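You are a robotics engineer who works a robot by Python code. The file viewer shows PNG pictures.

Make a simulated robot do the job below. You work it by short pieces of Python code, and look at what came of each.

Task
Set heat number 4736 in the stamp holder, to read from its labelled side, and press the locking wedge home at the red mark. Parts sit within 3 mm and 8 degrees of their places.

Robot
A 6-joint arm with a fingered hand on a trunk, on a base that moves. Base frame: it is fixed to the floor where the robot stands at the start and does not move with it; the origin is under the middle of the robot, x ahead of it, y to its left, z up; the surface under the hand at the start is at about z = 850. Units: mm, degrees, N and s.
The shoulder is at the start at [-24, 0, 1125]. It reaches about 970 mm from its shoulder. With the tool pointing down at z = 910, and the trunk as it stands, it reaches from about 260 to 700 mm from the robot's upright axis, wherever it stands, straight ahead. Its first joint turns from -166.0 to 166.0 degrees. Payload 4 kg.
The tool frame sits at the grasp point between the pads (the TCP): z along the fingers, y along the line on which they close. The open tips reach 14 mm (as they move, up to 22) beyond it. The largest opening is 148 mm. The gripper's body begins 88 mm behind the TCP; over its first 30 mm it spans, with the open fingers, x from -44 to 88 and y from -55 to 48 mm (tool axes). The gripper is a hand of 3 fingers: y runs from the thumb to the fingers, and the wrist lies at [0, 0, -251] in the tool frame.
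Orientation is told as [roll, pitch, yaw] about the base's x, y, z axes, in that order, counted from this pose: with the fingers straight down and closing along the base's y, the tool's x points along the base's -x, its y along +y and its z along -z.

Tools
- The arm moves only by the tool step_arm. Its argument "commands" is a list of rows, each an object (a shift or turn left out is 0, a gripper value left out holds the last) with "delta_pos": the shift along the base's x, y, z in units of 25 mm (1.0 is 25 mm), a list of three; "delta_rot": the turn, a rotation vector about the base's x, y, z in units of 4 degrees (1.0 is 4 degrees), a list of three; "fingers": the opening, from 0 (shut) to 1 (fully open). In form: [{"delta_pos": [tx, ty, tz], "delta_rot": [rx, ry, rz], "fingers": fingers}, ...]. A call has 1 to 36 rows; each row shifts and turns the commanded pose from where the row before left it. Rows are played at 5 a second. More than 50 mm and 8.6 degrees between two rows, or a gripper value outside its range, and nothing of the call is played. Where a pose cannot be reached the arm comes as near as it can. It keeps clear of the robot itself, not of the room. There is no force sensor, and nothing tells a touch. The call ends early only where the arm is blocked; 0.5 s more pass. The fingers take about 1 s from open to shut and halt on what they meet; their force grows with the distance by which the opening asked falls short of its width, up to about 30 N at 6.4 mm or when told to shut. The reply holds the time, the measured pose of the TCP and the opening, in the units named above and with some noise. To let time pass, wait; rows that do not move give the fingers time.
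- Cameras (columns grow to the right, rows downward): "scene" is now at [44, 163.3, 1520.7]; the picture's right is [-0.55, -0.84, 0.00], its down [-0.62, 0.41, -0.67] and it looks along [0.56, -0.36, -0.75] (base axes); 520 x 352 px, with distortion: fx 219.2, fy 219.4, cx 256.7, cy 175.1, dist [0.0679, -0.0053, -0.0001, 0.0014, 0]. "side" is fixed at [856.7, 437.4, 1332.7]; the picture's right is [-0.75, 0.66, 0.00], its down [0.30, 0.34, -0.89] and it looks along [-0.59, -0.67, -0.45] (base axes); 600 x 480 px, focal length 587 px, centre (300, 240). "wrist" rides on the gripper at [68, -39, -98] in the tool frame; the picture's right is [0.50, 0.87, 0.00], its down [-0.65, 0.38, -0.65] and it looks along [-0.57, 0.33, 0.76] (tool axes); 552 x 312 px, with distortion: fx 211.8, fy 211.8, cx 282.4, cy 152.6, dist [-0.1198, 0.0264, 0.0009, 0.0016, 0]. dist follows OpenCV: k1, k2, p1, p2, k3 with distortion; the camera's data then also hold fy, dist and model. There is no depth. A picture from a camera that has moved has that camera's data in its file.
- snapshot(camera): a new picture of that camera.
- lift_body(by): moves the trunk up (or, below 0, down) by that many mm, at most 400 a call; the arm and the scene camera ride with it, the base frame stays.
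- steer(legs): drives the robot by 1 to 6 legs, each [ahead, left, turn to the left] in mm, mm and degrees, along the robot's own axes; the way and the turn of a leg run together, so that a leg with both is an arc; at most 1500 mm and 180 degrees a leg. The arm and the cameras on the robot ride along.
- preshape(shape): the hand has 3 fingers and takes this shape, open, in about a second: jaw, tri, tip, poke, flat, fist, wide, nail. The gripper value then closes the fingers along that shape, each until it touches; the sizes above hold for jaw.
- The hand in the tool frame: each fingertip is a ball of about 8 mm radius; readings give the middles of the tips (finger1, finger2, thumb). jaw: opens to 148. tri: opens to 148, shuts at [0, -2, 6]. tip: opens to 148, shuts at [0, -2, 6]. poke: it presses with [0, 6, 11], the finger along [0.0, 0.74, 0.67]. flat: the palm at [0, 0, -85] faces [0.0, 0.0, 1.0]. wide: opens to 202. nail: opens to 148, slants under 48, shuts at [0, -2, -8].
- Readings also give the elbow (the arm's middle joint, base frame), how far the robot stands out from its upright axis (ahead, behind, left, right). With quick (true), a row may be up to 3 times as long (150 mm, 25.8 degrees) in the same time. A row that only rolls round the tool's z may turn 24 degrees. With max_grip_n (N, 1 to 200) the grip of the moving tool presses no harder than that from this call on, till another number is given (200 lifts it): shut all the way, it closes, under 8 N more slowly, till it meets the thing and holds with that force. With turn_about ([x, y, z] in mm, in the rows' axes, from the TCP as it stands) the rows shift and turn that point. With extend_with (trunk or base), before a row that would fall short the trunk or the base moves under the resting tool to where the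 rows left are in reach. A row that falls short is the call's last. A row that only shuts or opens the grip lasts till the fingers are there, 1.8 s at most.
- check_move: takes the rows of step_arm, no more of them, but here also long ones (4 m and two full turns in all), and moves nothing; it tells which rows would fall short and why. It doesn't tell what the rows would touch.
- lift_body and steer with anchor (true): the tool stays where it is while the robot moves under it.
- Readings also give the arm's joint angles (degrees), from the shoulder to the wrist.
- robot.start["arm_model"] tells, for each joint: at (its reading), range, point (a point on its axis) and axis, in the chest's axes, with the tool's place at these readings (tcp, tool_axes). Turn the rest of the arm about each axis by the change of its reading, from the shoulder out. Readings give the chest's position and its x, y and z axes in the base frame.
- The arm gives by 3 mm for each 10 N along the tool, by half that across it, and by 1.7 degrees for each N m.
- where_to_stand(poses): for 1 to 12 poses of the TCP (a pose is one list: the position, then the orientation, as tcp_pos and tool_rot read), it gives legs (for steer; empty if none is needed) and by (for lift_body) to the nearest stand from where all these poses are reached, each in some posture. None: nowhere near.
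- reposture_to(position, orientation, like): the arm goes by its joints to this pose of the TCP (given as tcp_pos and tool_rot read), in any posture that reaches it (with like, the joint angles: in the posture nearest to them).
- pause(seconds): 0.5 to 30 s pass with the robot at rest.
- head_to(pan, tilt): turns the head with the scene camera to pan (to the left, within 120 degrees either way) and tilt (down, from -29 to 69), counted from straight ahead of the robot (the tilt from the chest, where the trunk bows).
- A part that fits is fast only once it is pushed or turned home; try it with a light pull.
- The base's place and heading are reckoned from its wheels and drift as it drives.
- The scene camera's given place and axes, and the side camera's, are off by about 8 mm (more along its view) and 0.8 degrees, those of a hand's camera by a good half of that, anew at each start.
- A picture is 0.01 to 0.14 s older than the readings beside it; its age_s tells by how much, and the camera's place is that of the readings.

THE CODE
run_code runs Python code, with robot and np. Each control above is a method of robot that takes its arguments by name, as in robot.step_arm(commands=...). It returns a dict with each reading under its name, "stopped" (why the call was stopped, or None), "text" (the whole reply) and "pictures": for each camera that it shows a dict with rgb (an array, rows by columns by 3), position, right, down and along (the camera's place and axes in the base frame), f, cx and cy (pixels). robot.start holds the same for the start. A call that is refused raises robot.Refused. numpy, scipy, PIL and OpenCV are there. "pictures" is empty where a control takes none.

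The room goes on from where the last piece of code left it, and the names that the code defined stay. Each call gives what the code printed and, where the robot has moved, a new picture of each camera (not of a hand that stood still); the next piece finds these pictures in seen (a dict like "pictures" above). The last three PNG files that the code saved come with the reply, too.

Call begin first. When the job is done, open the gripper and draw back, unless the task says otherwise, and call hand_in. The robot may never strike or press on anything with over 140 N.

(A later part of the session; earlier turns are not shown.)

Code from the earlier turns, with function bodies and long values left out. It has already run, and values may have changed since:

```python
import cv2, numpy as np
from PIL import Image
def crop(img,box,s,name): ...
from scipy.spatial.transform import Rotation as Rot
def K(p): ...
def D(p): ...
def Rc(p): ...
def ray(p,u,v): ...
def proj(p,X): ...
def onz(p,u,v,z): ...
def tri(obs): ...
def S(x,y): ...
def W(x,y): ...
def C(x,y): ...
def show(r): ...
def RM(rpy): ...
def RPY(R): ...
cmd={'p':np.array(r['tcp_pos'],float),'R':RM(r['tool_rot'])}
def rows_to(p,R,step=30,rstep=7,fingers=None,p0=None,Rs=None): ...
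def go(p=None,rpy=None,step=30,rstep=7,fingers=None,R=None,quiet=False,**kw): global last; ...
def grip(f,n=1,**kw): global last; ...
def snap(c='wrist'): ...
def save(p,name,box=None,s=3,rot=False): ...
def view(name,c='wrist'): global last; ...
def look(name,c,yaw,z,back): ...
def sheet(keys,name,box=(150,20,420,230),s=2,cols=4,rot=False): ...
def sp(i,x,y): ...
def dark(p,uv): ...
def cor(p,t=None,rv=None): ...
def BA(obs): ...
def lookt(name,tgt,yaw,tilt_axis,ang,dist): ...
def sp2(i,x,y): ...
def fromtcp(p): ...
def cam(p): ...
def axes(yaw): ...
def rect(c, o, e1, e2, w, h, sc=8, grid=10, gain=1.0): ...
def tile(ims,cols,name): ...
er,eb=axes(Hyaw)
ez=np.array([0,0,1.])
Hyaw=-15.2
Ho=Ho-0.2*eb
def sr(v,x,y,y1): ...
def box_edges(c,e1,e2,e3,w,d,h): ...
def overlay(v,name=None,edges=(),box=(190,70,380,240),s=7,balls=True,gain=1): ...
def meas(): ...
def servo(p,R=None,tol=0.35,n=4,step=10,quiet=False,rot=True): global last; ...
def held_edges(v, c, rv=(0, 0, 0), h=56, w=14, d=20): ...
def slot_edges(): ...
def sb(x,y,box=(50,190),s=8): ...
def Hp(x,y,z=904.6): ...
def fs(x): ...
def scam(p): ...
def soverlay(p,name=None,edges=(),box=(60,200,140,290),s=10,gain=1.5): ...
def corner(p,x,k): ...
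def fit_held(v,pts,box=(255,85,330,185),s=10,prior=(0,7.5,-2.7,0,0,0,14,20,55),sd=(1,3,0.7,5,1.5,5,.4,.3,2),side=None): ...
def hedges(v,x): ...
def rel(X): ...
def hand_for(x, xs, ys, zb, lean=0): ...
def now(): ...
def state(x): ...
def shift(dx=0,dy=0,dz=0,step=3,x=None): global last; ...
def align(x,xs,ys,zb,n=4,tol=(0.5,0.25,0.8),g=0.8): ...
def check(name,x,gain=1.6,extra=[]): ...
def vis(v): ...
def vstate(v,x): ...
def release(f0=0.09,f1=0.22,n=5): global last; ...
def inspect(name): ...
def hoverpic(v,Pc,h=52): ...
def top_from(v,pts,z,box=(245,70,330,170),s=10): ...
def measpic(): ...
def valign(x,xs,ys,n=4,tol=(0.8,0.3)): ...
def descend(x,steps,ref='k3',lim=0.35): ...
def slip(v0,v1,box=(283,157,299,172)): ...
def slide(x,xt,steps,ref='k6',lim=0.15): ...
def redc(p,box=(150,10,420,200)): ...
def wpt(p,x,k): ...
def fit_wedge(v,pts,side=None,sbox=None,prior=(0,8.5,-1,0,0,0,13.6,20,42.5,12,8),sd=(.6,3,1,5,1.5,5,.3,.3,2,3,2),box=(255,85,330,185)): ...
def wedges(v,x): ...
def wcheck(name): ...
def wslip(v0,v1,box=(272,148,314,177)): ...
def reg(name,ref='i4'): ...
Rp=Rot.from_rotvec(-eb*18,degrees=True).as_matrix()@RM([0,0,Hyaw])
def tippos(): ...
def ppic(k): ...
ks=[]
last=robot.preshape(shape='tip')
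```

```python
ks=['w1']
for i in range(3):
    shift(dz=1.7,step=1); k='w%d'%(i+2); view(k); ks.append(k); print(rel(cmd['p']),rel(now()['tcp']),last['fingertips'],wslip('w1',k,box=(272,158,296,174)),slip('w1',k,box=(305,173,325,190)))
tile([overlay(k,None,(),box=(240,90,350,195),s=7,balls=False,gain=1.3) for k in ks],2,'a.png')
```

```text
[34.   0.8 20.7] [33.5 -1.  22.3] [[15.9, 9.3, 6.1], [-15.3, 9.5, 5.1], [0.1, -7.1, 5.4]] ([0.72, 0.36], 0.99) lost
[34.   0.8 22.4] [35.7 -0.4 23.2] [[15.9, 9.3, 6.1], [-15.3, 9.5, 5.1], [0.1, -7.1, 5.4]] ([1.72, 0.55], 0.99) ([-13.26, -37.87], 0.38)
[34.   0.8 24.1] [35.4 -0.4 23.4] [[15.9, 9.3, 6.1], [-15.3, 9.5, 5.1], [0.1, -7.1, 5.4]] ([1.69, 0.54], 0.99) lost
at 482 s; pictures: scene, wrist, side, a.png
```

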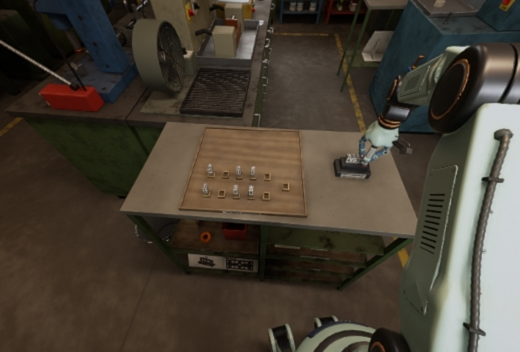

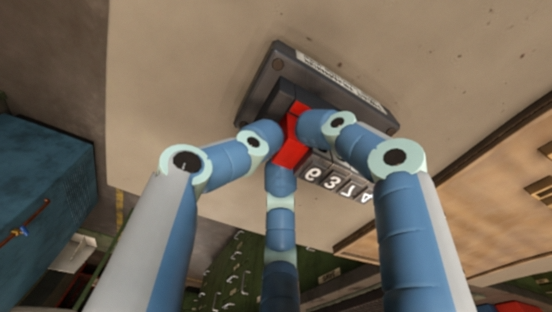

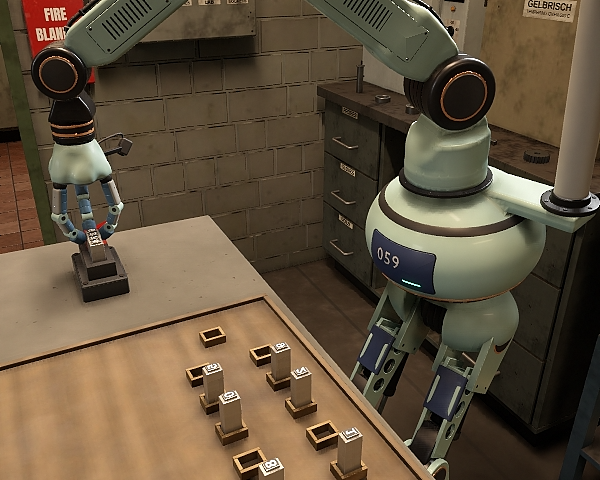

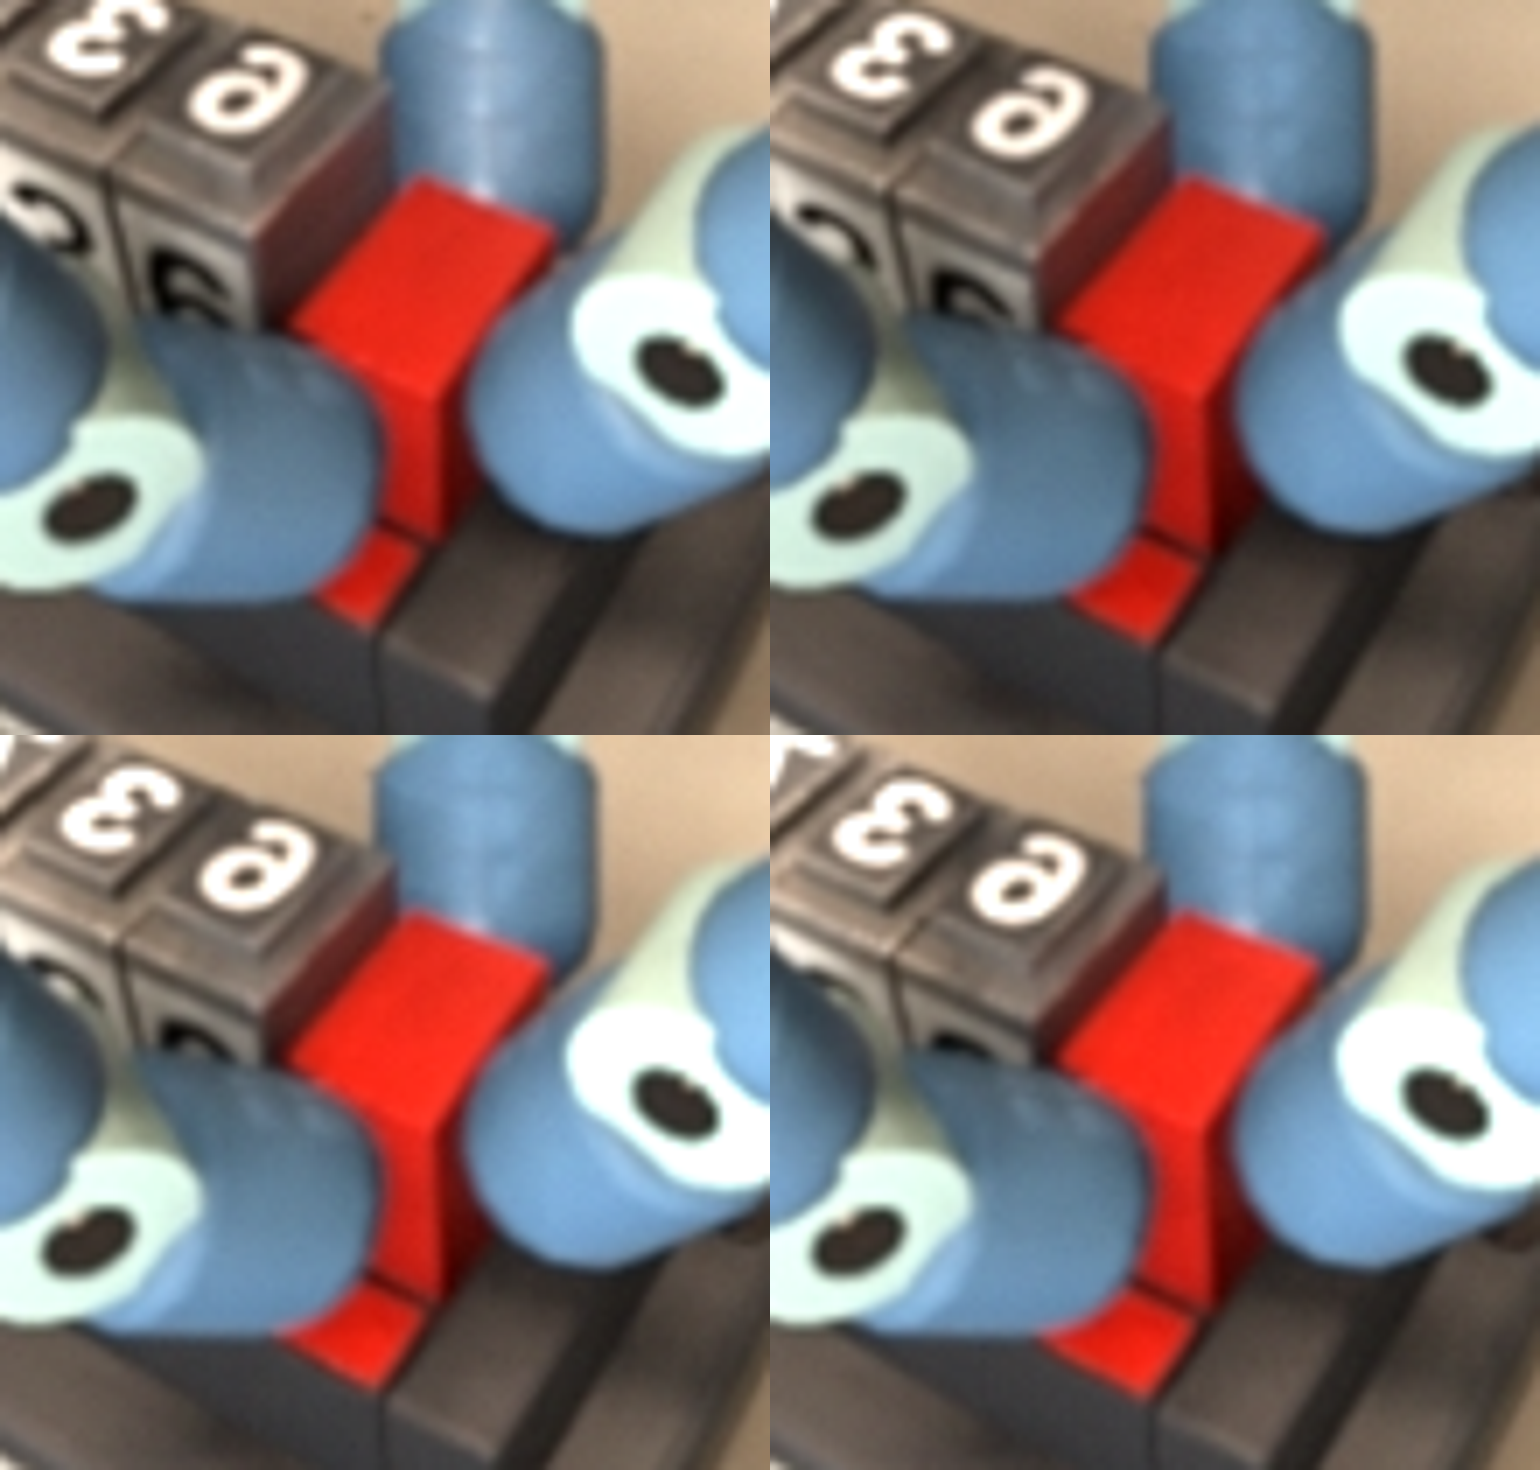

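```python
release(); view('w6')
tile([overlay(k,None,(),box=(240,90,350,195),s=7,balls=False,gain=1.3) for k in ('w4','w6')],2,'a.png')
ims=[]
for k in ('h3','h4','h5','h6','t1','h8'):
    a=rect(cam(k),Hp(10,0,880.6),er,eb,70,40,sc=10,grid=0).astype(float); ims.append(np.clip(255*(a/160)**0.6,0,255).astype(np.uint8))
tile(ims,2,'b.png')
```

```text
released 32.6 [[20.4, 11.5, 6.4], [-20.3, 10.9, 6.1], [-0.4, -23.8, 6.1]]
at 486 s; pictures: scene, wrist, side, a.png, b.png
```

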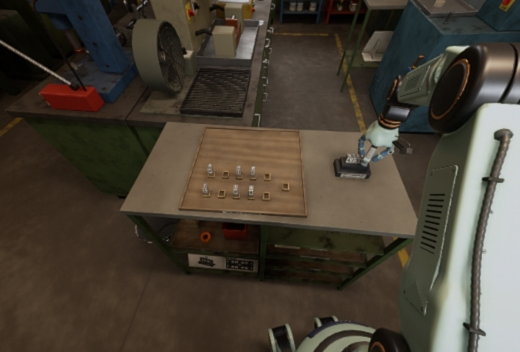

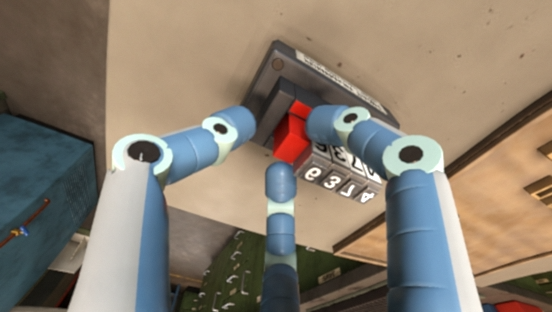

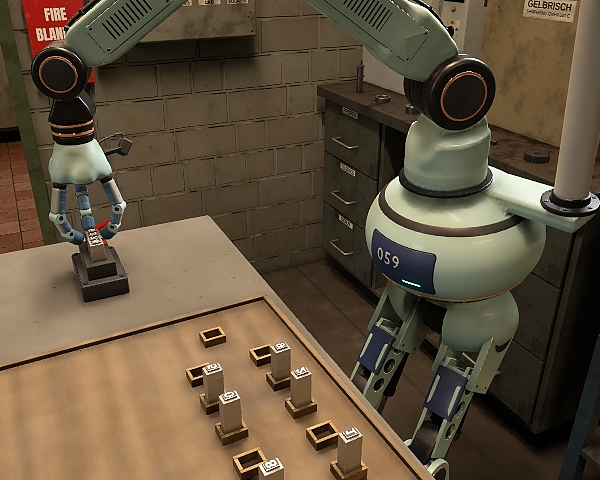

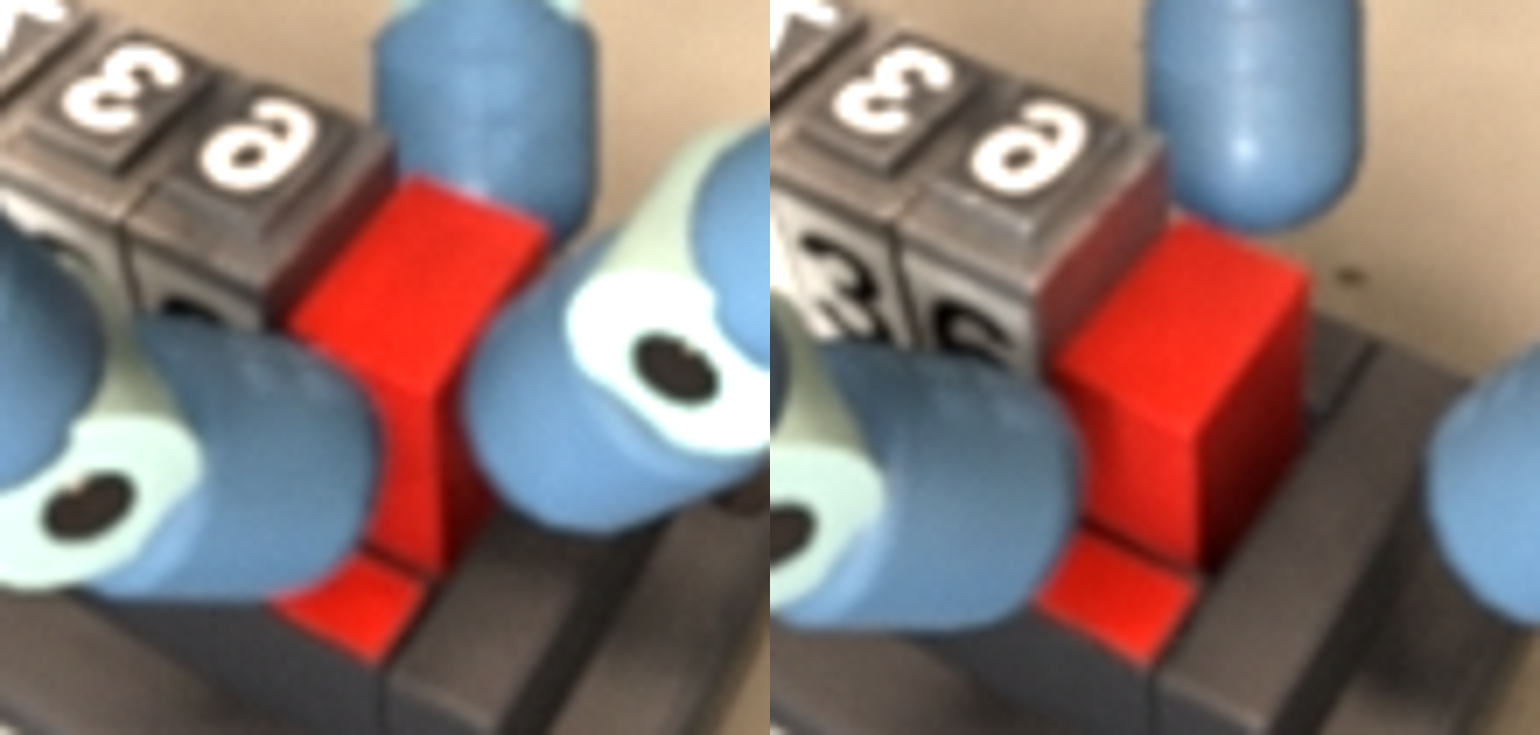

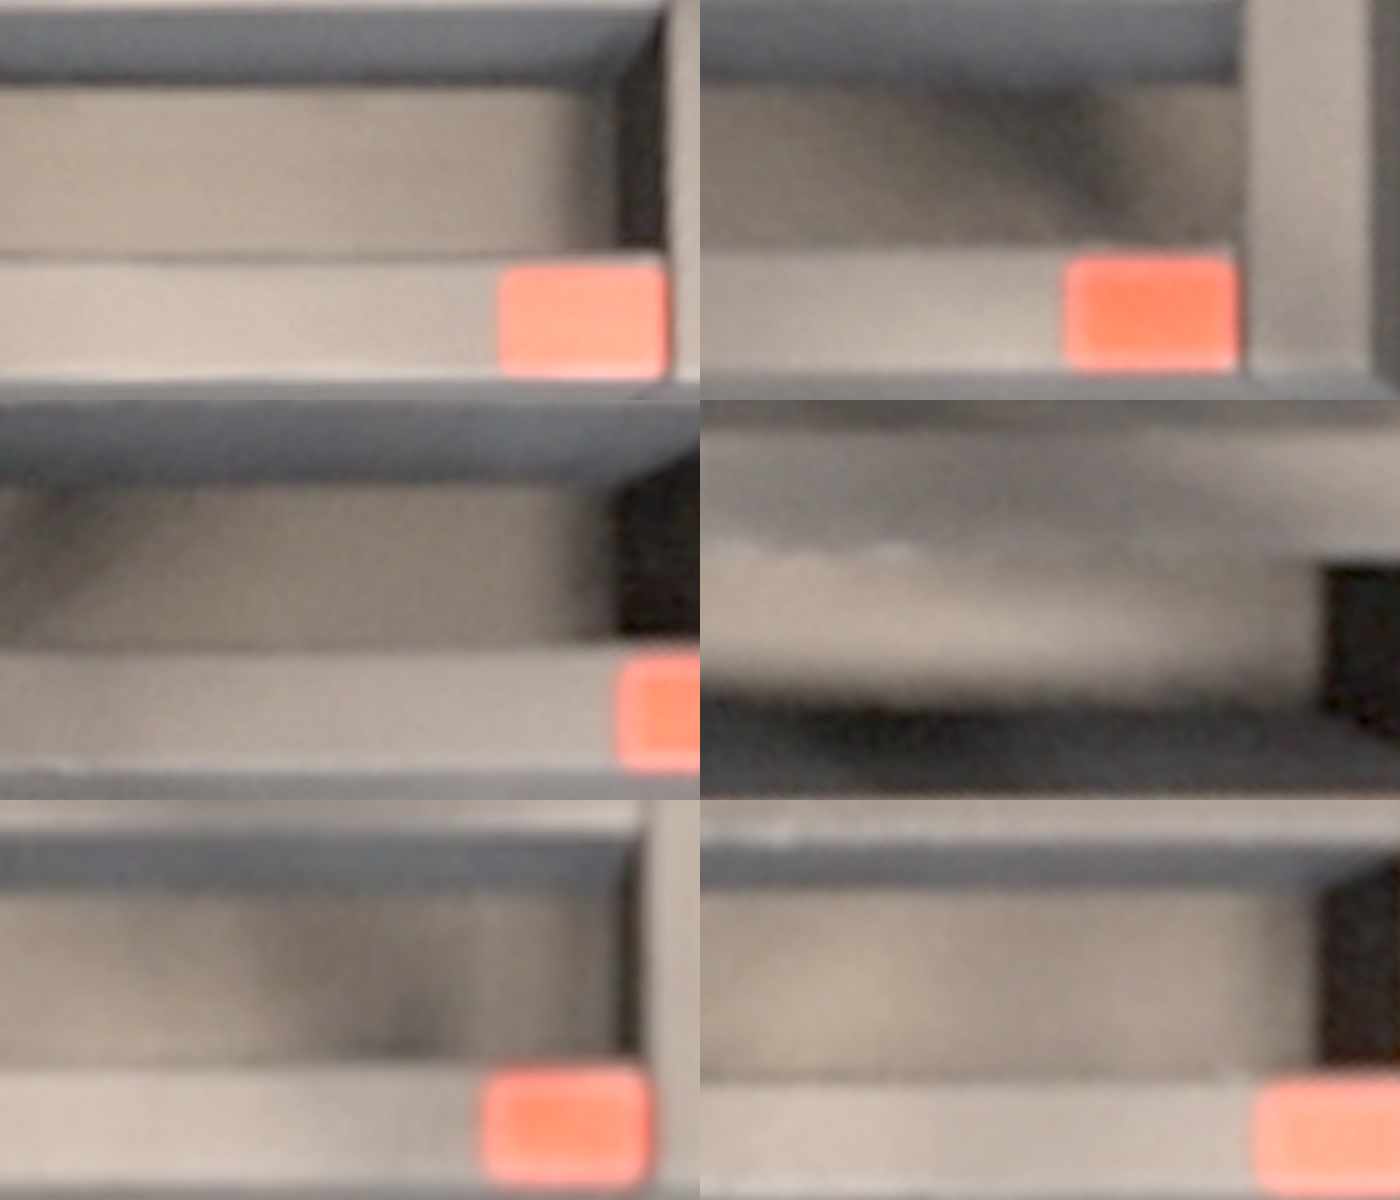

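```python
go(cmd['p']+ez*42,step=5); grip(0.6)
go(Ho-eb*15+ez*62,[0,0,Hyaw-30]); view('i6'); c=reg('i6')
tile([rect(c,Hp(0,-9.8,915),er,ez,100,50,sc=12,gain=1.1),rect(c,Hp(0,0,923),er,eb,100,50,sc=12,gain=1.1)],1,'c.png')
def to_press(xt):
    global last
    go(Ho+er*40+ez*85,[0,0,Hyaw]); robot.preshape(shape='poke'); last=robot.pause(seconds=1)
    base=Ho+er*(27.6+xt-30.4)+eb*0.6
    go(base+ez*75,R=Rp); go(base+ez*38.2,step=5); view('p1'); print(tippos(),last['fingertips'])
to_press(29.8)
Image.fromarray(ppic('p1')).save('a.png')
```

```text
cmd [ 546.1 -427.5  970.7] [  0.    0.  -15.2] meas [545.3, -426.8, 972.5] [-0.3, -0.2, -15.2] grip 32.6
grip 0.6 88.5 [[45.1, 26.8, 5.8], [-45.3, 26.2, 5.9], [0.3, -52.3, 6.0]] [545.2, -427.6, 969.7] [-0.3, -0.1, -15.2]
cmd [ 539.8 -390.6  966.6] [  0.    0.  -45.2] meas [537.9, -390.8, 967.2] [0.0, 0.0, -45.7] grip 88.4
reg 0.9436553558176731 [0.5 0.4 0. ]
cmd [ 543.8 -433.1  989.6] [  0.    0.  -15.2] meas [542.5, -433.5, 990.0] [-0.1, -0.1, -15.3] grip 88.8
cmd [ 547.8 -420.7  979.6] [-18.    0.  -15.2] meas [546.5, -420.9, 980.3] [-18.3, -0.1, -15.5] grip 0.0
cmd [ 547.8 -420.7  942.8] [-18.    0.  -15.2] meas [547.0, -420.3, 943.9] [-18.3, 0.0, -15.4] grip 0.0
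[27.8 -1.1 34.1] [[16.0, 10.5, -31.8], [-17.4, 8.7, -32.1], [0.8, 0.7, 5.4]]
at 498 s; pictures: scene, wrist, side, c.png, a.png
```

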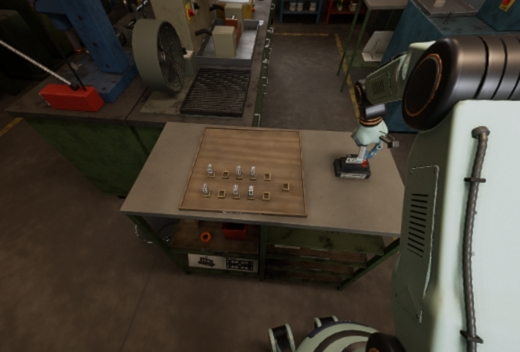

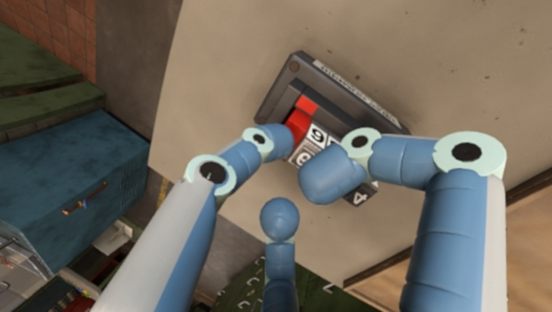

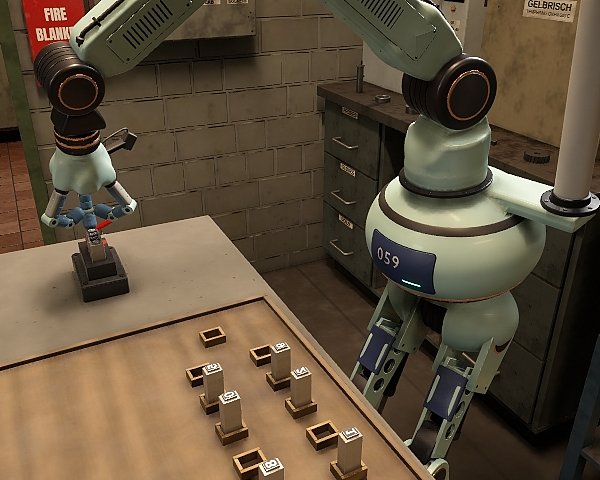

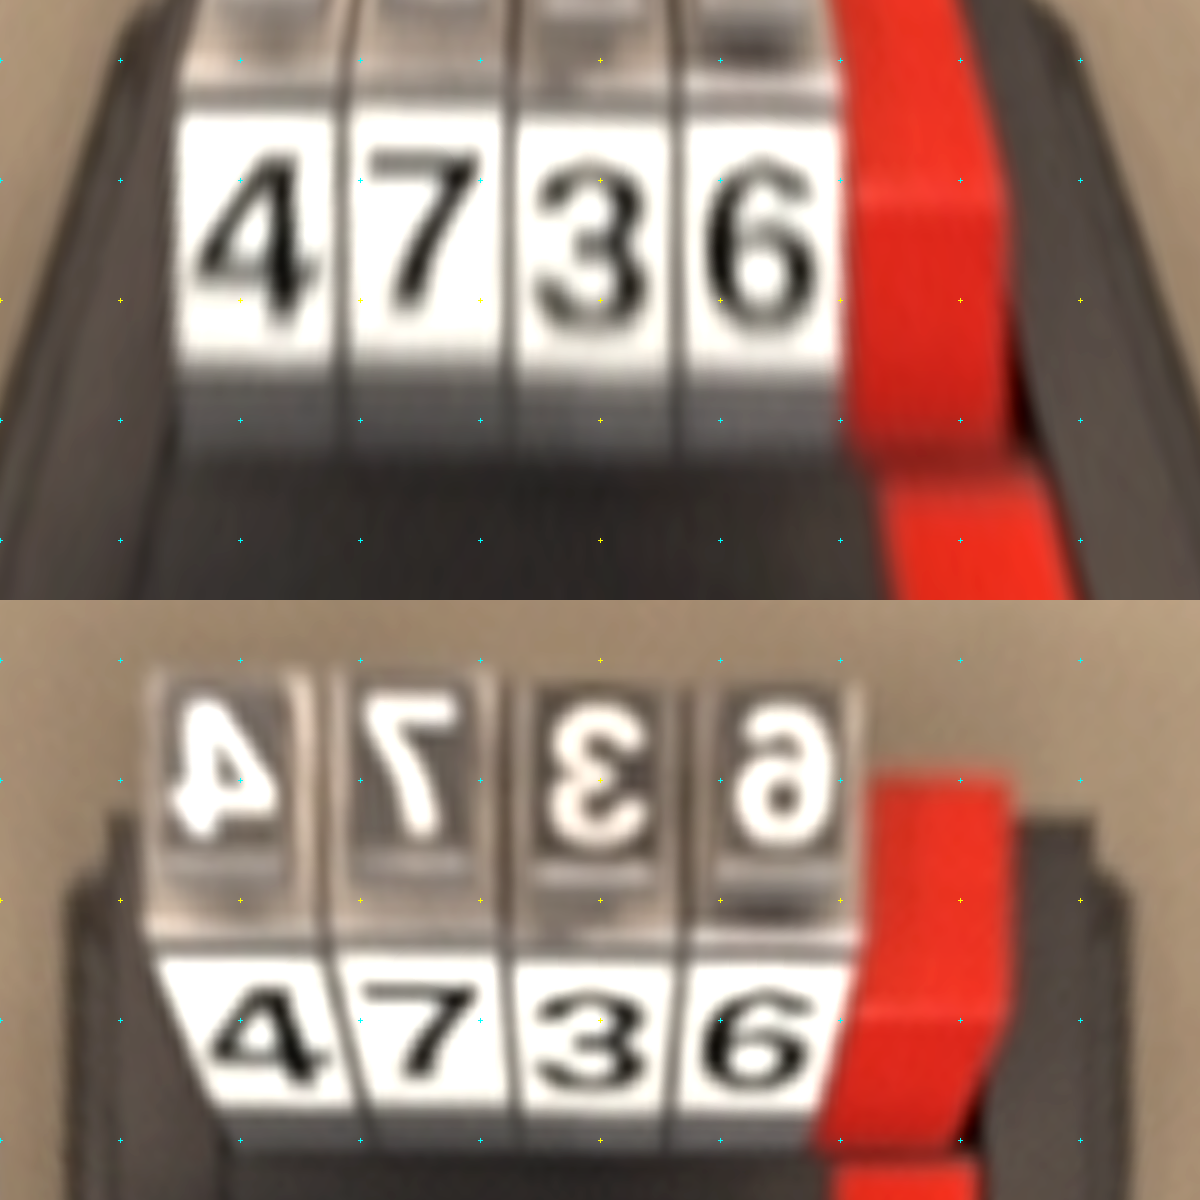

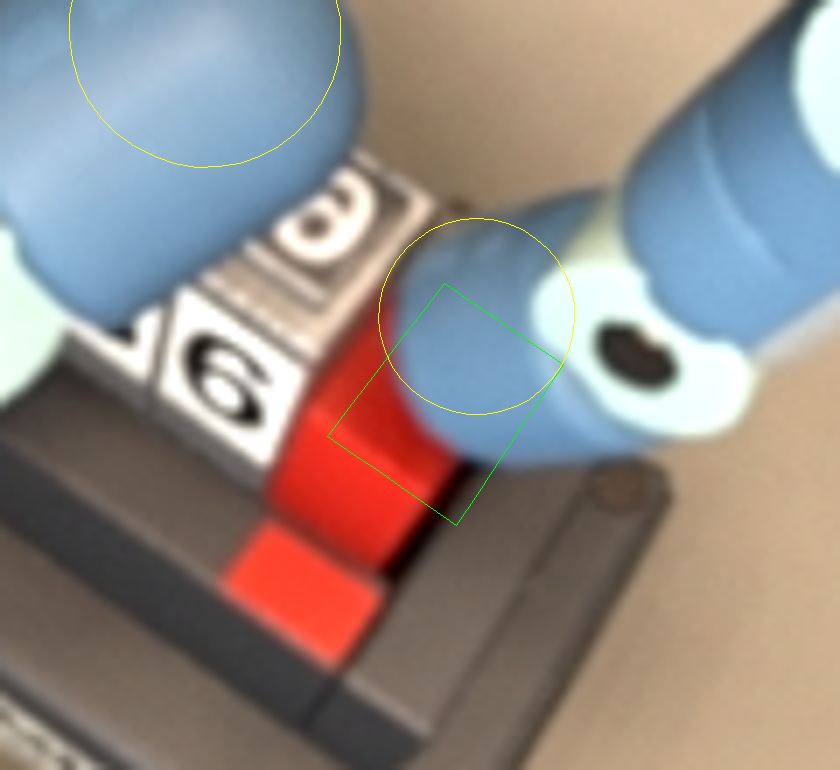

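```python
go(cmd['p']+ez*40+er*5,step=8)
go(Ho+er*36+ez*85,[0,0,Hyaw])
last=robot.preshape(shape='tip'); grip(0.21)
go(Ho+er*33.3+eb*0.8+ez*45,step=8)
go(Ho+er*33.3+eb*0.8+ez*19,step=3)
grip(0,max_grip_n=6); view('w1')
shift(dz=2.5,step=1); view('w2')
shift(dx=1.5,step=1); view('w3')
shift(dx=0.7,step=1); view('w4')
print(last['fingertips'],rel(now()['tcp']))
tile([overlay(k,None,(),box=(240,90,350,195),s=7,balls=False,gain=1.3) for k in ('w1','w2','w3','w4')],2,'a.png')
```

```text
cmd [ 546.5 -425.5  982.8] [-18.    0.  -15.2] meas [545.2, -426.3, 984.9] [-18.3, -0.1, -15.4] grip 0.0
cmd [ 544.8 -429.2  989.6] [  0.    0.  -15.2] meas [544.0, -428.3, 991.0] [0.0, -0.4, -15.4] grip 0.0
grip 0.21 31.8 [[19.6, 11.1, 5.4], [-20.3, 11.4, 5.2], [0.4, -23.5, 6.0]] [543.9, -428.6, 990.9] [-0.1, -0.4, -15.5]
cmd [ 546.3 -426.8  949.6] [  0.    0.  -15.2] meas [545.4, -427.8, 950.4] [-0.1, -0.4, -15.5] grip 31.8
cmd [ 546.3 -426.8  923.6] [  0.    0.  -15.2] meas [544.9, -424.9, 924.3] [-0.1, -0.4, -15.5] grip 31.8
grip 0 13.5 [[15.0, 7.9, 5.4], [-17.2, 10.0, 5.3], [-0.4, -7.0, 5.1]] [544.8, -425.4, 923.9] [-0.1, -0.4, -15.5]
[[14.6, 7.2, 4.7], [-17.4, 10.2, 5.3], [-0.4, -7.0, 5.1]] [35.9  0.3 21.4]
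at 515 s; pictures: scene, wrist, side, a.png
```

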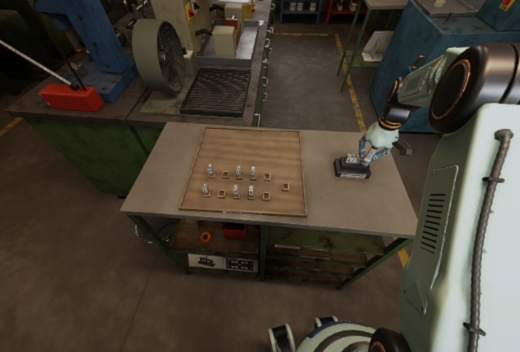

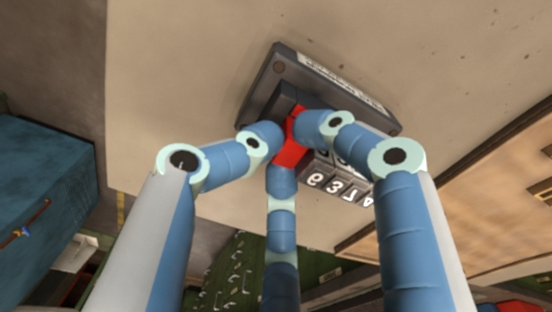

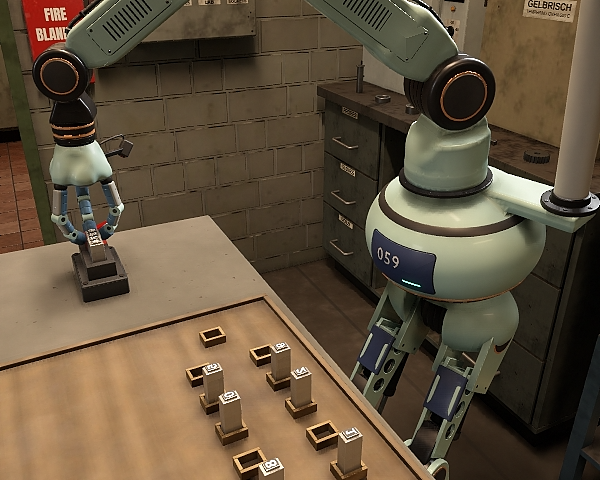

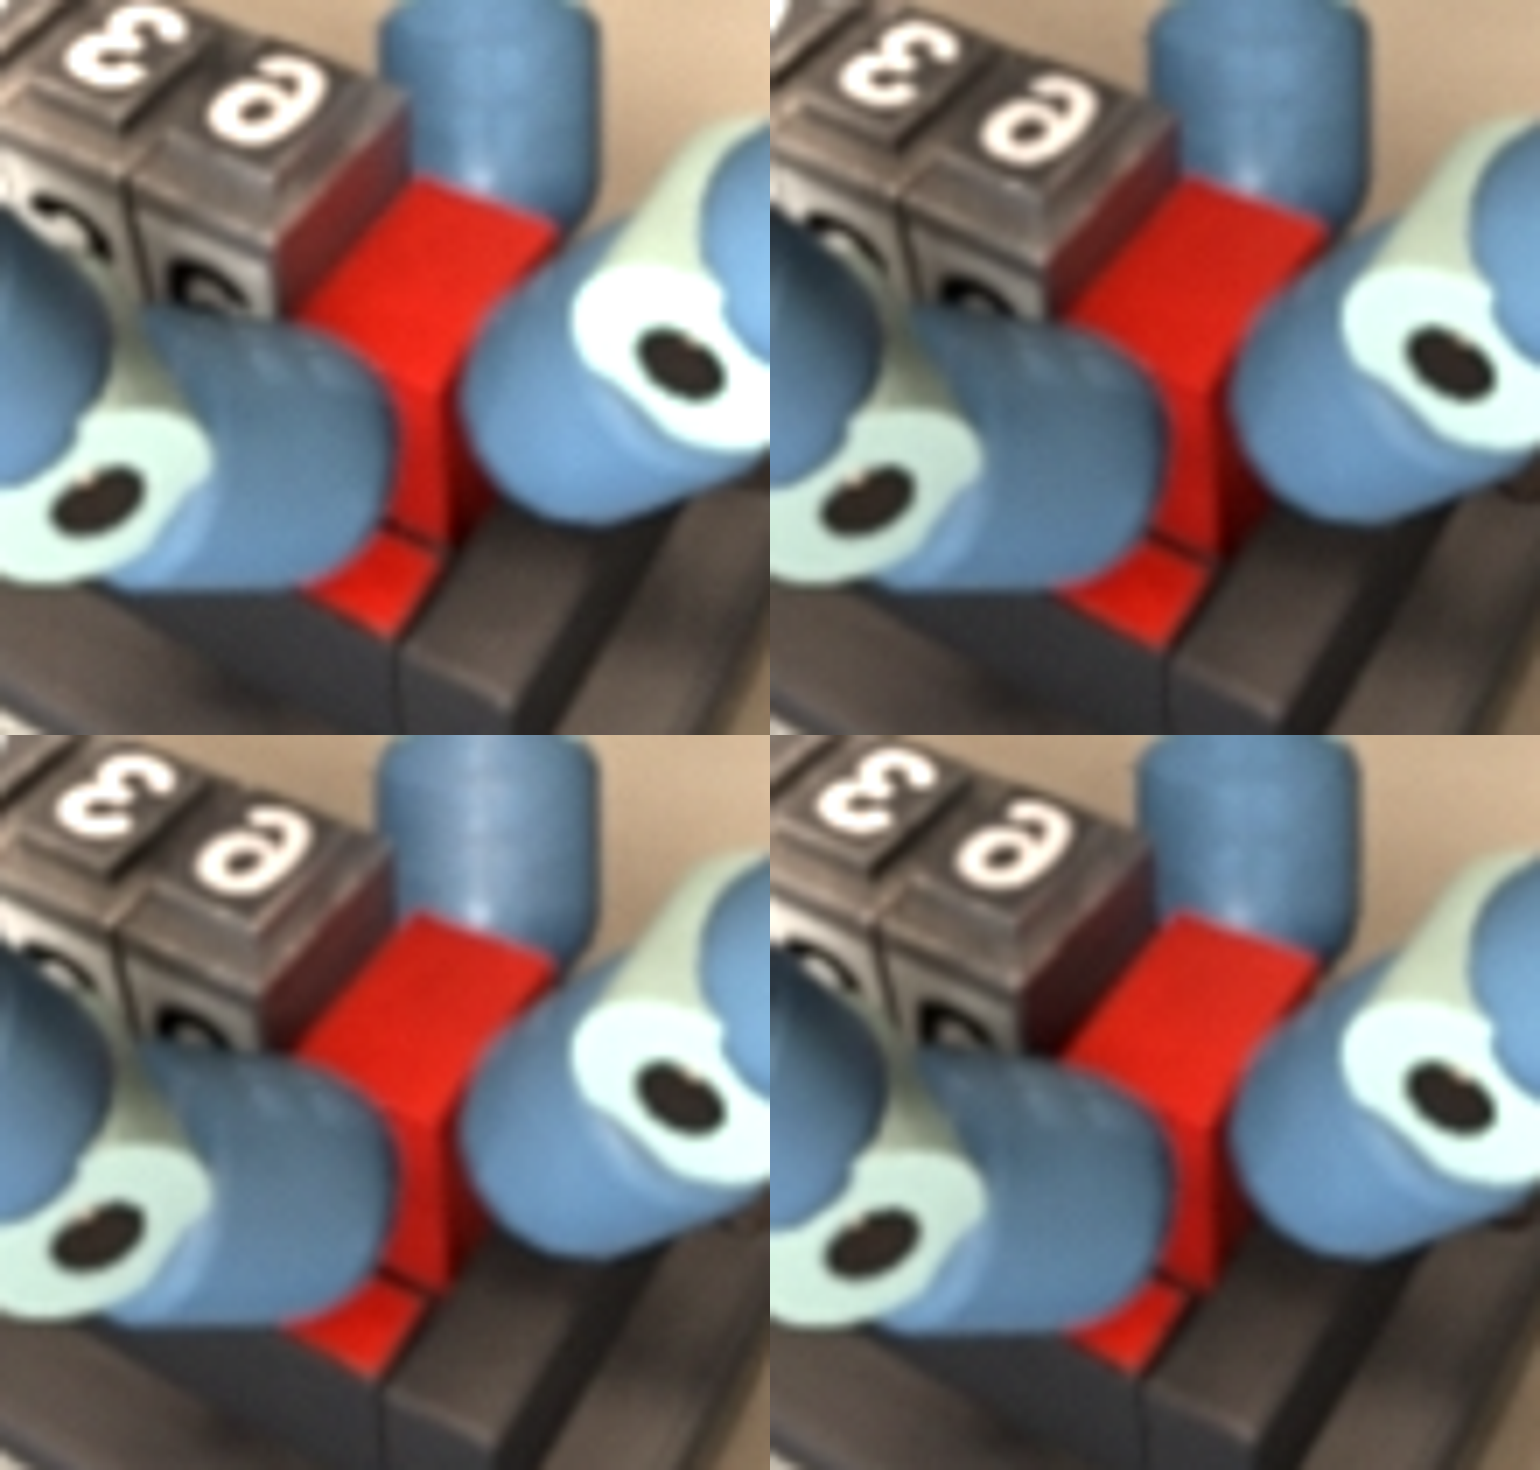

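```python
shift(dz=-3.8,step=1)
release(); go(cmd['p']+ez*45,step=5); grip(0.6)
go(Ho-eb*15+ez*62,[0,0,Hyaw-30]); view('i7'); c=reg('i7')
tile([rect(c,Hp(0,-9.8,915),er,ez,100,50,sc=12,gain=1.1),rect(c,Hp(0,0,923),er,eb,100,50,sc=12,gain=1.1)],1,'c.png')
go(Ho+er*31+ez*90,[0,0,Hyaw-90]); robot.preshape(shape='poke'); last=robot.pause(seconds=1)
Rq=Rot.from_rotvec(-er*18,degrees=True).as_matrix()@RM([0,0,Hyaw-90]); print('top leans',-Rq[:,2]@eb,'thumb side',-Rq[:,1]@eb)
tipT=np.array([0,0.3,5.7])
go(Hp(31,2.5,975)-Rq@tipT,R=Rq); go(Hp(31,2.5,943)-Rq@tipT,R=Rq,step=5)
view('p1'); print(tippos(),last['fingertips'])
Image.fromarray(overlay('p1',None,box_edges(Hp(29.2,0,923.1),er,eb,ez,13.6,20,18)[:4],box=(210,70,350,190),s=7,gain=1.2)).save('a.png')
soverlay(snap('side'),'b.png',(),box=(45,180,145,290),s=8);
```

```text
released 31.8 [[20.9, 12.1, 5.9], [-20.9, 12.0, 6.1], [-0.2, -23.7, 5.8]]
cmd [ 545.7 -429.   967.3] [  0.    0.  -15.2] meas [543.9, -429.3, 967.6] [-0.1, -0.4, -15.5] grip 31.9
grip 0.6 88.8 [[44.0, 25.7, 6.4], [-44.5, 25.5, 6.1], [0.5, -52.3, 5.3]] [543.9, -429.3, 967.4] [-0.1, -0.4, -15.5]
cmd [ 539.8 -390.6  966.6] [  0.    0.  -45.2] meas [538.0, -391.0, 966.3] [-0.2, -0.2, -45.4] grip 88.8
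reg 0.9801482153465959 [1.3 0.8 0. ]
cmd [ 546.1 -424.4  994.6] [   0.     0.  -105.2] meas [543.6, -425.4, 996.3] [-0.1, -0.1, -105.4] grip 88.8
top leans 0.30901699437494734 thumb side -0.9510563960784225
cmd [ 550.  -425.4  980.5] [ -18.     0.  -105.2] meas [547.6, -425.6, 982.3] [-18.0, 0.0, -105.1] grip 0.2
cmd [ 550.  -425.4  948.5] [ -18.     0.  -105.2] meas [548.8, -425.7, 949.2] [-18.0, 0.0, -105.1] grip 0.2
[31.4  1.2 38.7] [[15.6, 10.3, -32.3], [-16.6, 9.1, -32.2], [0.2, 0.3, 6.3]]
at 532 s; pictures: scene, wrist, side, c.png, a.png, b.png
```

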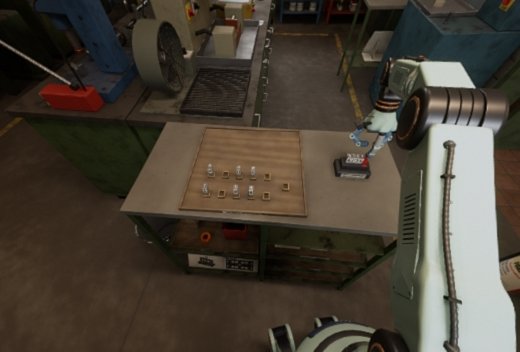

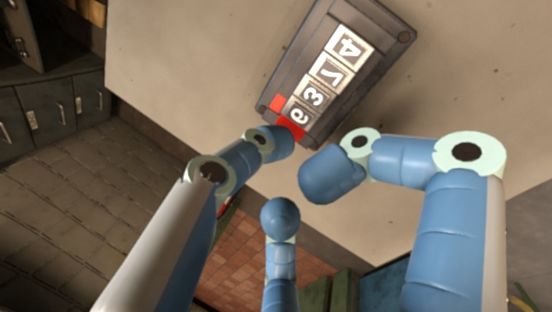

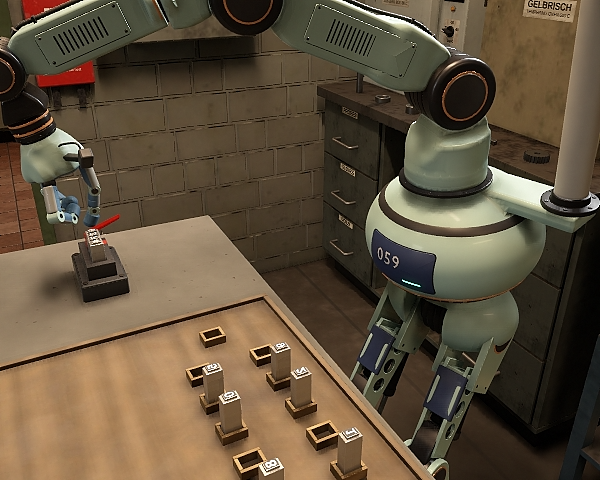

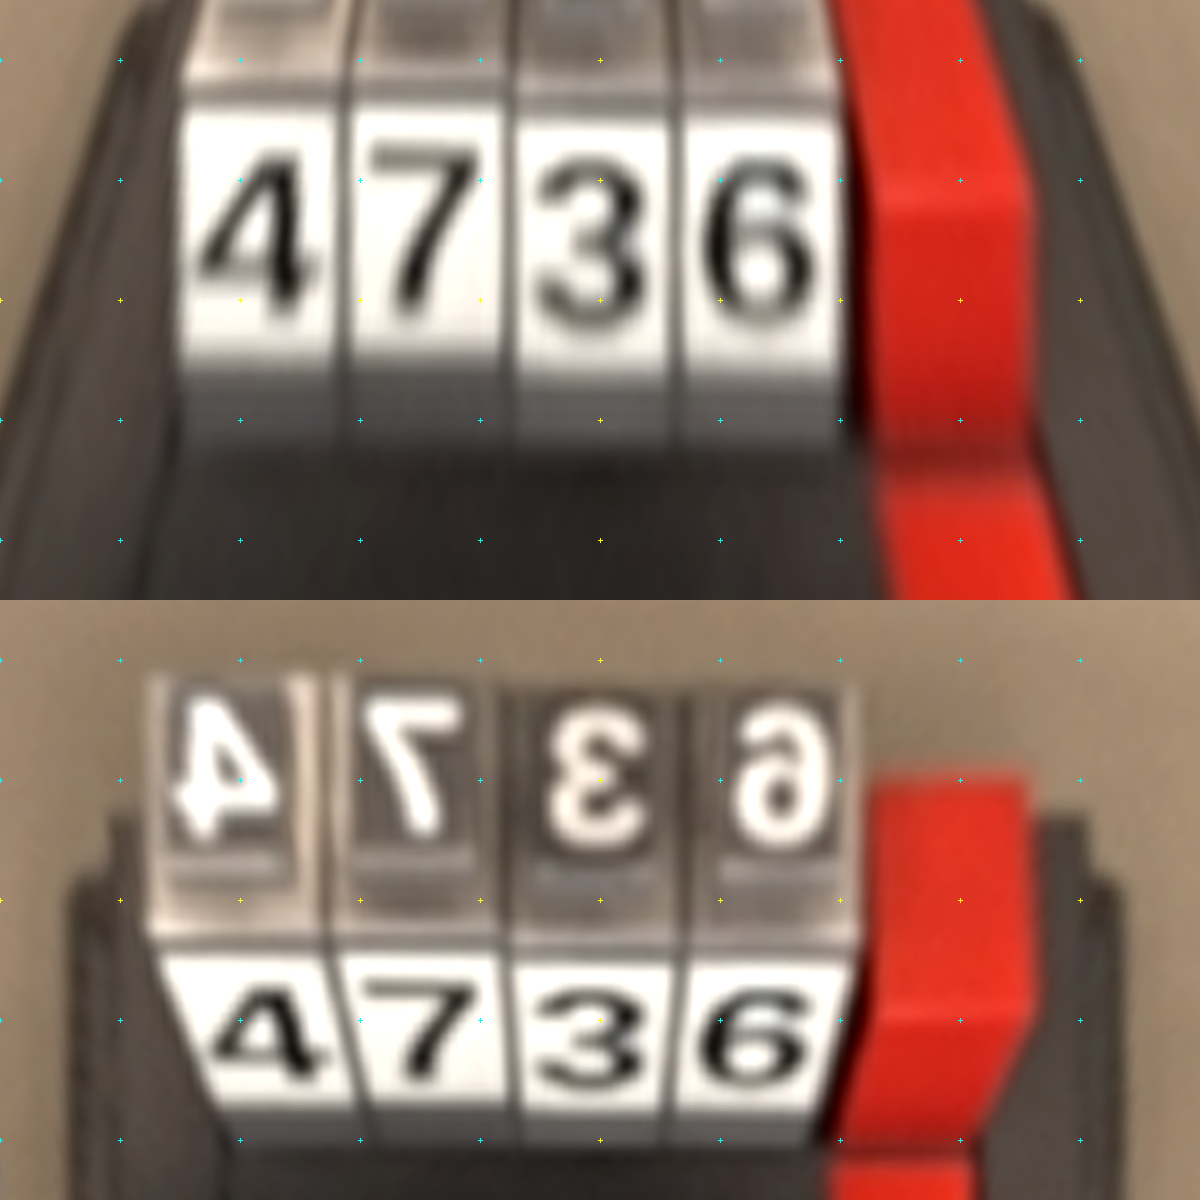

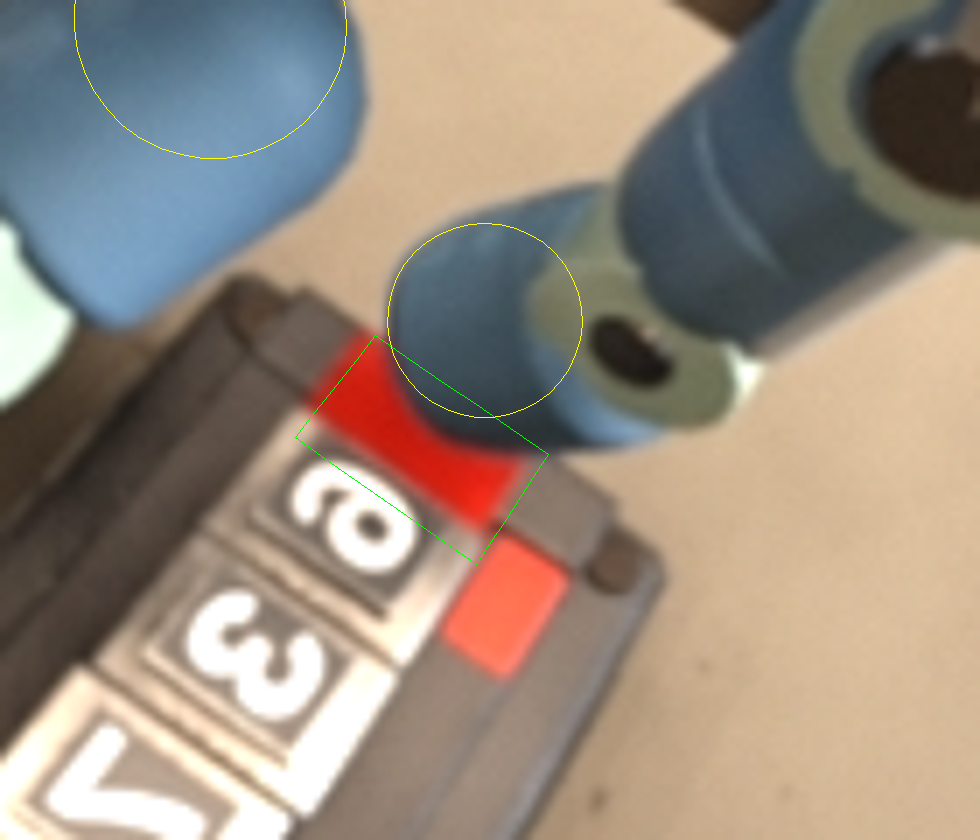

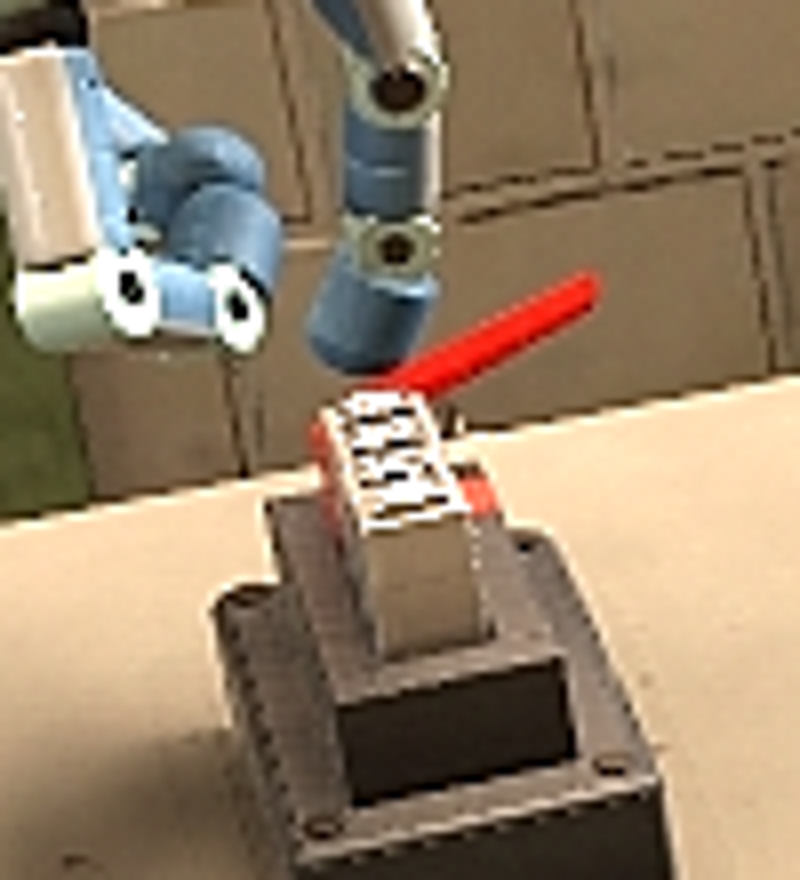

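```python
shift(dx=-0.3,dz=-9,step=2); print(tippos(),rel(cmd['p']),rel(now()['tcp']))
ks=[]
for i in range(10):
    shift(dz=-2,step=1); k='r%d'%i; view(k); ks.append(k); t=tippos(); lag=rel(now()['tcp'])[2]-rel(cmd['p'])[2]
    print('tip',t,'cmd',rel(cmd['p']),'lag',round(lag,1),last['fingertips'][2],last['tool_rot'])
    if abs(t[0]-31)>3 or abs(t[1]-2)>4 or lag>17: break
robot.pause(seconds=1.5)
tile([overlay(k,None,(),box=(220,80,350,190),s=6,gain=1.2,balls=False) for k in (ks[1],ks[-1])],2,'a.png')
soverlay(snap('side'),'b.png',(),box=(45,180,145,290),s=8);
```

```text
[31.7  0.7 28.9] [30.7  4.  34.9] [31.9  2.4 35. ]
tip [31.2  0.9 28.8] cmd [30.7  4.  32.9] lag 2.0 [0.2, 0.3, 6.3] [-18.0, 0.0, -105.1]
tip [31.  -0.1 27.4] cmd [30.7  4.  30.9] lag 2.6 [0.2, 0.3, 6.3] [-18.0, 0.0, -105.1]
tip [31.3 -0.6 28.7] cmd [30.7  4.  28.9] lag 4.0 [-0.3, -0.7, 4.6] [-18.0, 0.0, -105.1]
tip [30.8 -0.1 27.7] cmd [30.7  4.  26.9] lag 6.3 [0.3, 0.1, 5.8] [-17.9, 0.0, -105.1]
tip [30.8 -0.1 27.8] cmd [30.7  4.  24.9] lag 8.4 [0.3, 0.1, 5.8] [-17.9, 0.0, -105.1]
tip [30.7  0.1 27.7] cmd [30.7  4.  22.9] lag 10.4 [0.3, 0.1, 5.8] [-17.8, -0.1, -105.1]
tip [30.8  0.  27.7] cmd [30.7  4.  20.9] lag 12.4 [0.3, 0.1, 5.8] [-17.8, -0.1, -105.1]
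tip [30.7 -0.2 27.4] cmd [30.7  4.  18.9] lag 14.1 [0.3, 0.1, 5.8] [-17.8, -0.1, -105.1]
tip [31.1 -0.9 28.3] cmd [30.7  4.  16.9] lag 16.0 [-0.1, -0.5, 5.0] [-17.8, -0.1, -105.1]
tip [31.4  1.5 27.4] cmd [30.7  4.  14.9] lag 18.7 [0.3, 1.5, 6.0] [-17.8, -0.1, -105.1]
at 552 s; pictures: scene, wrist, side, a.png, b.png
```

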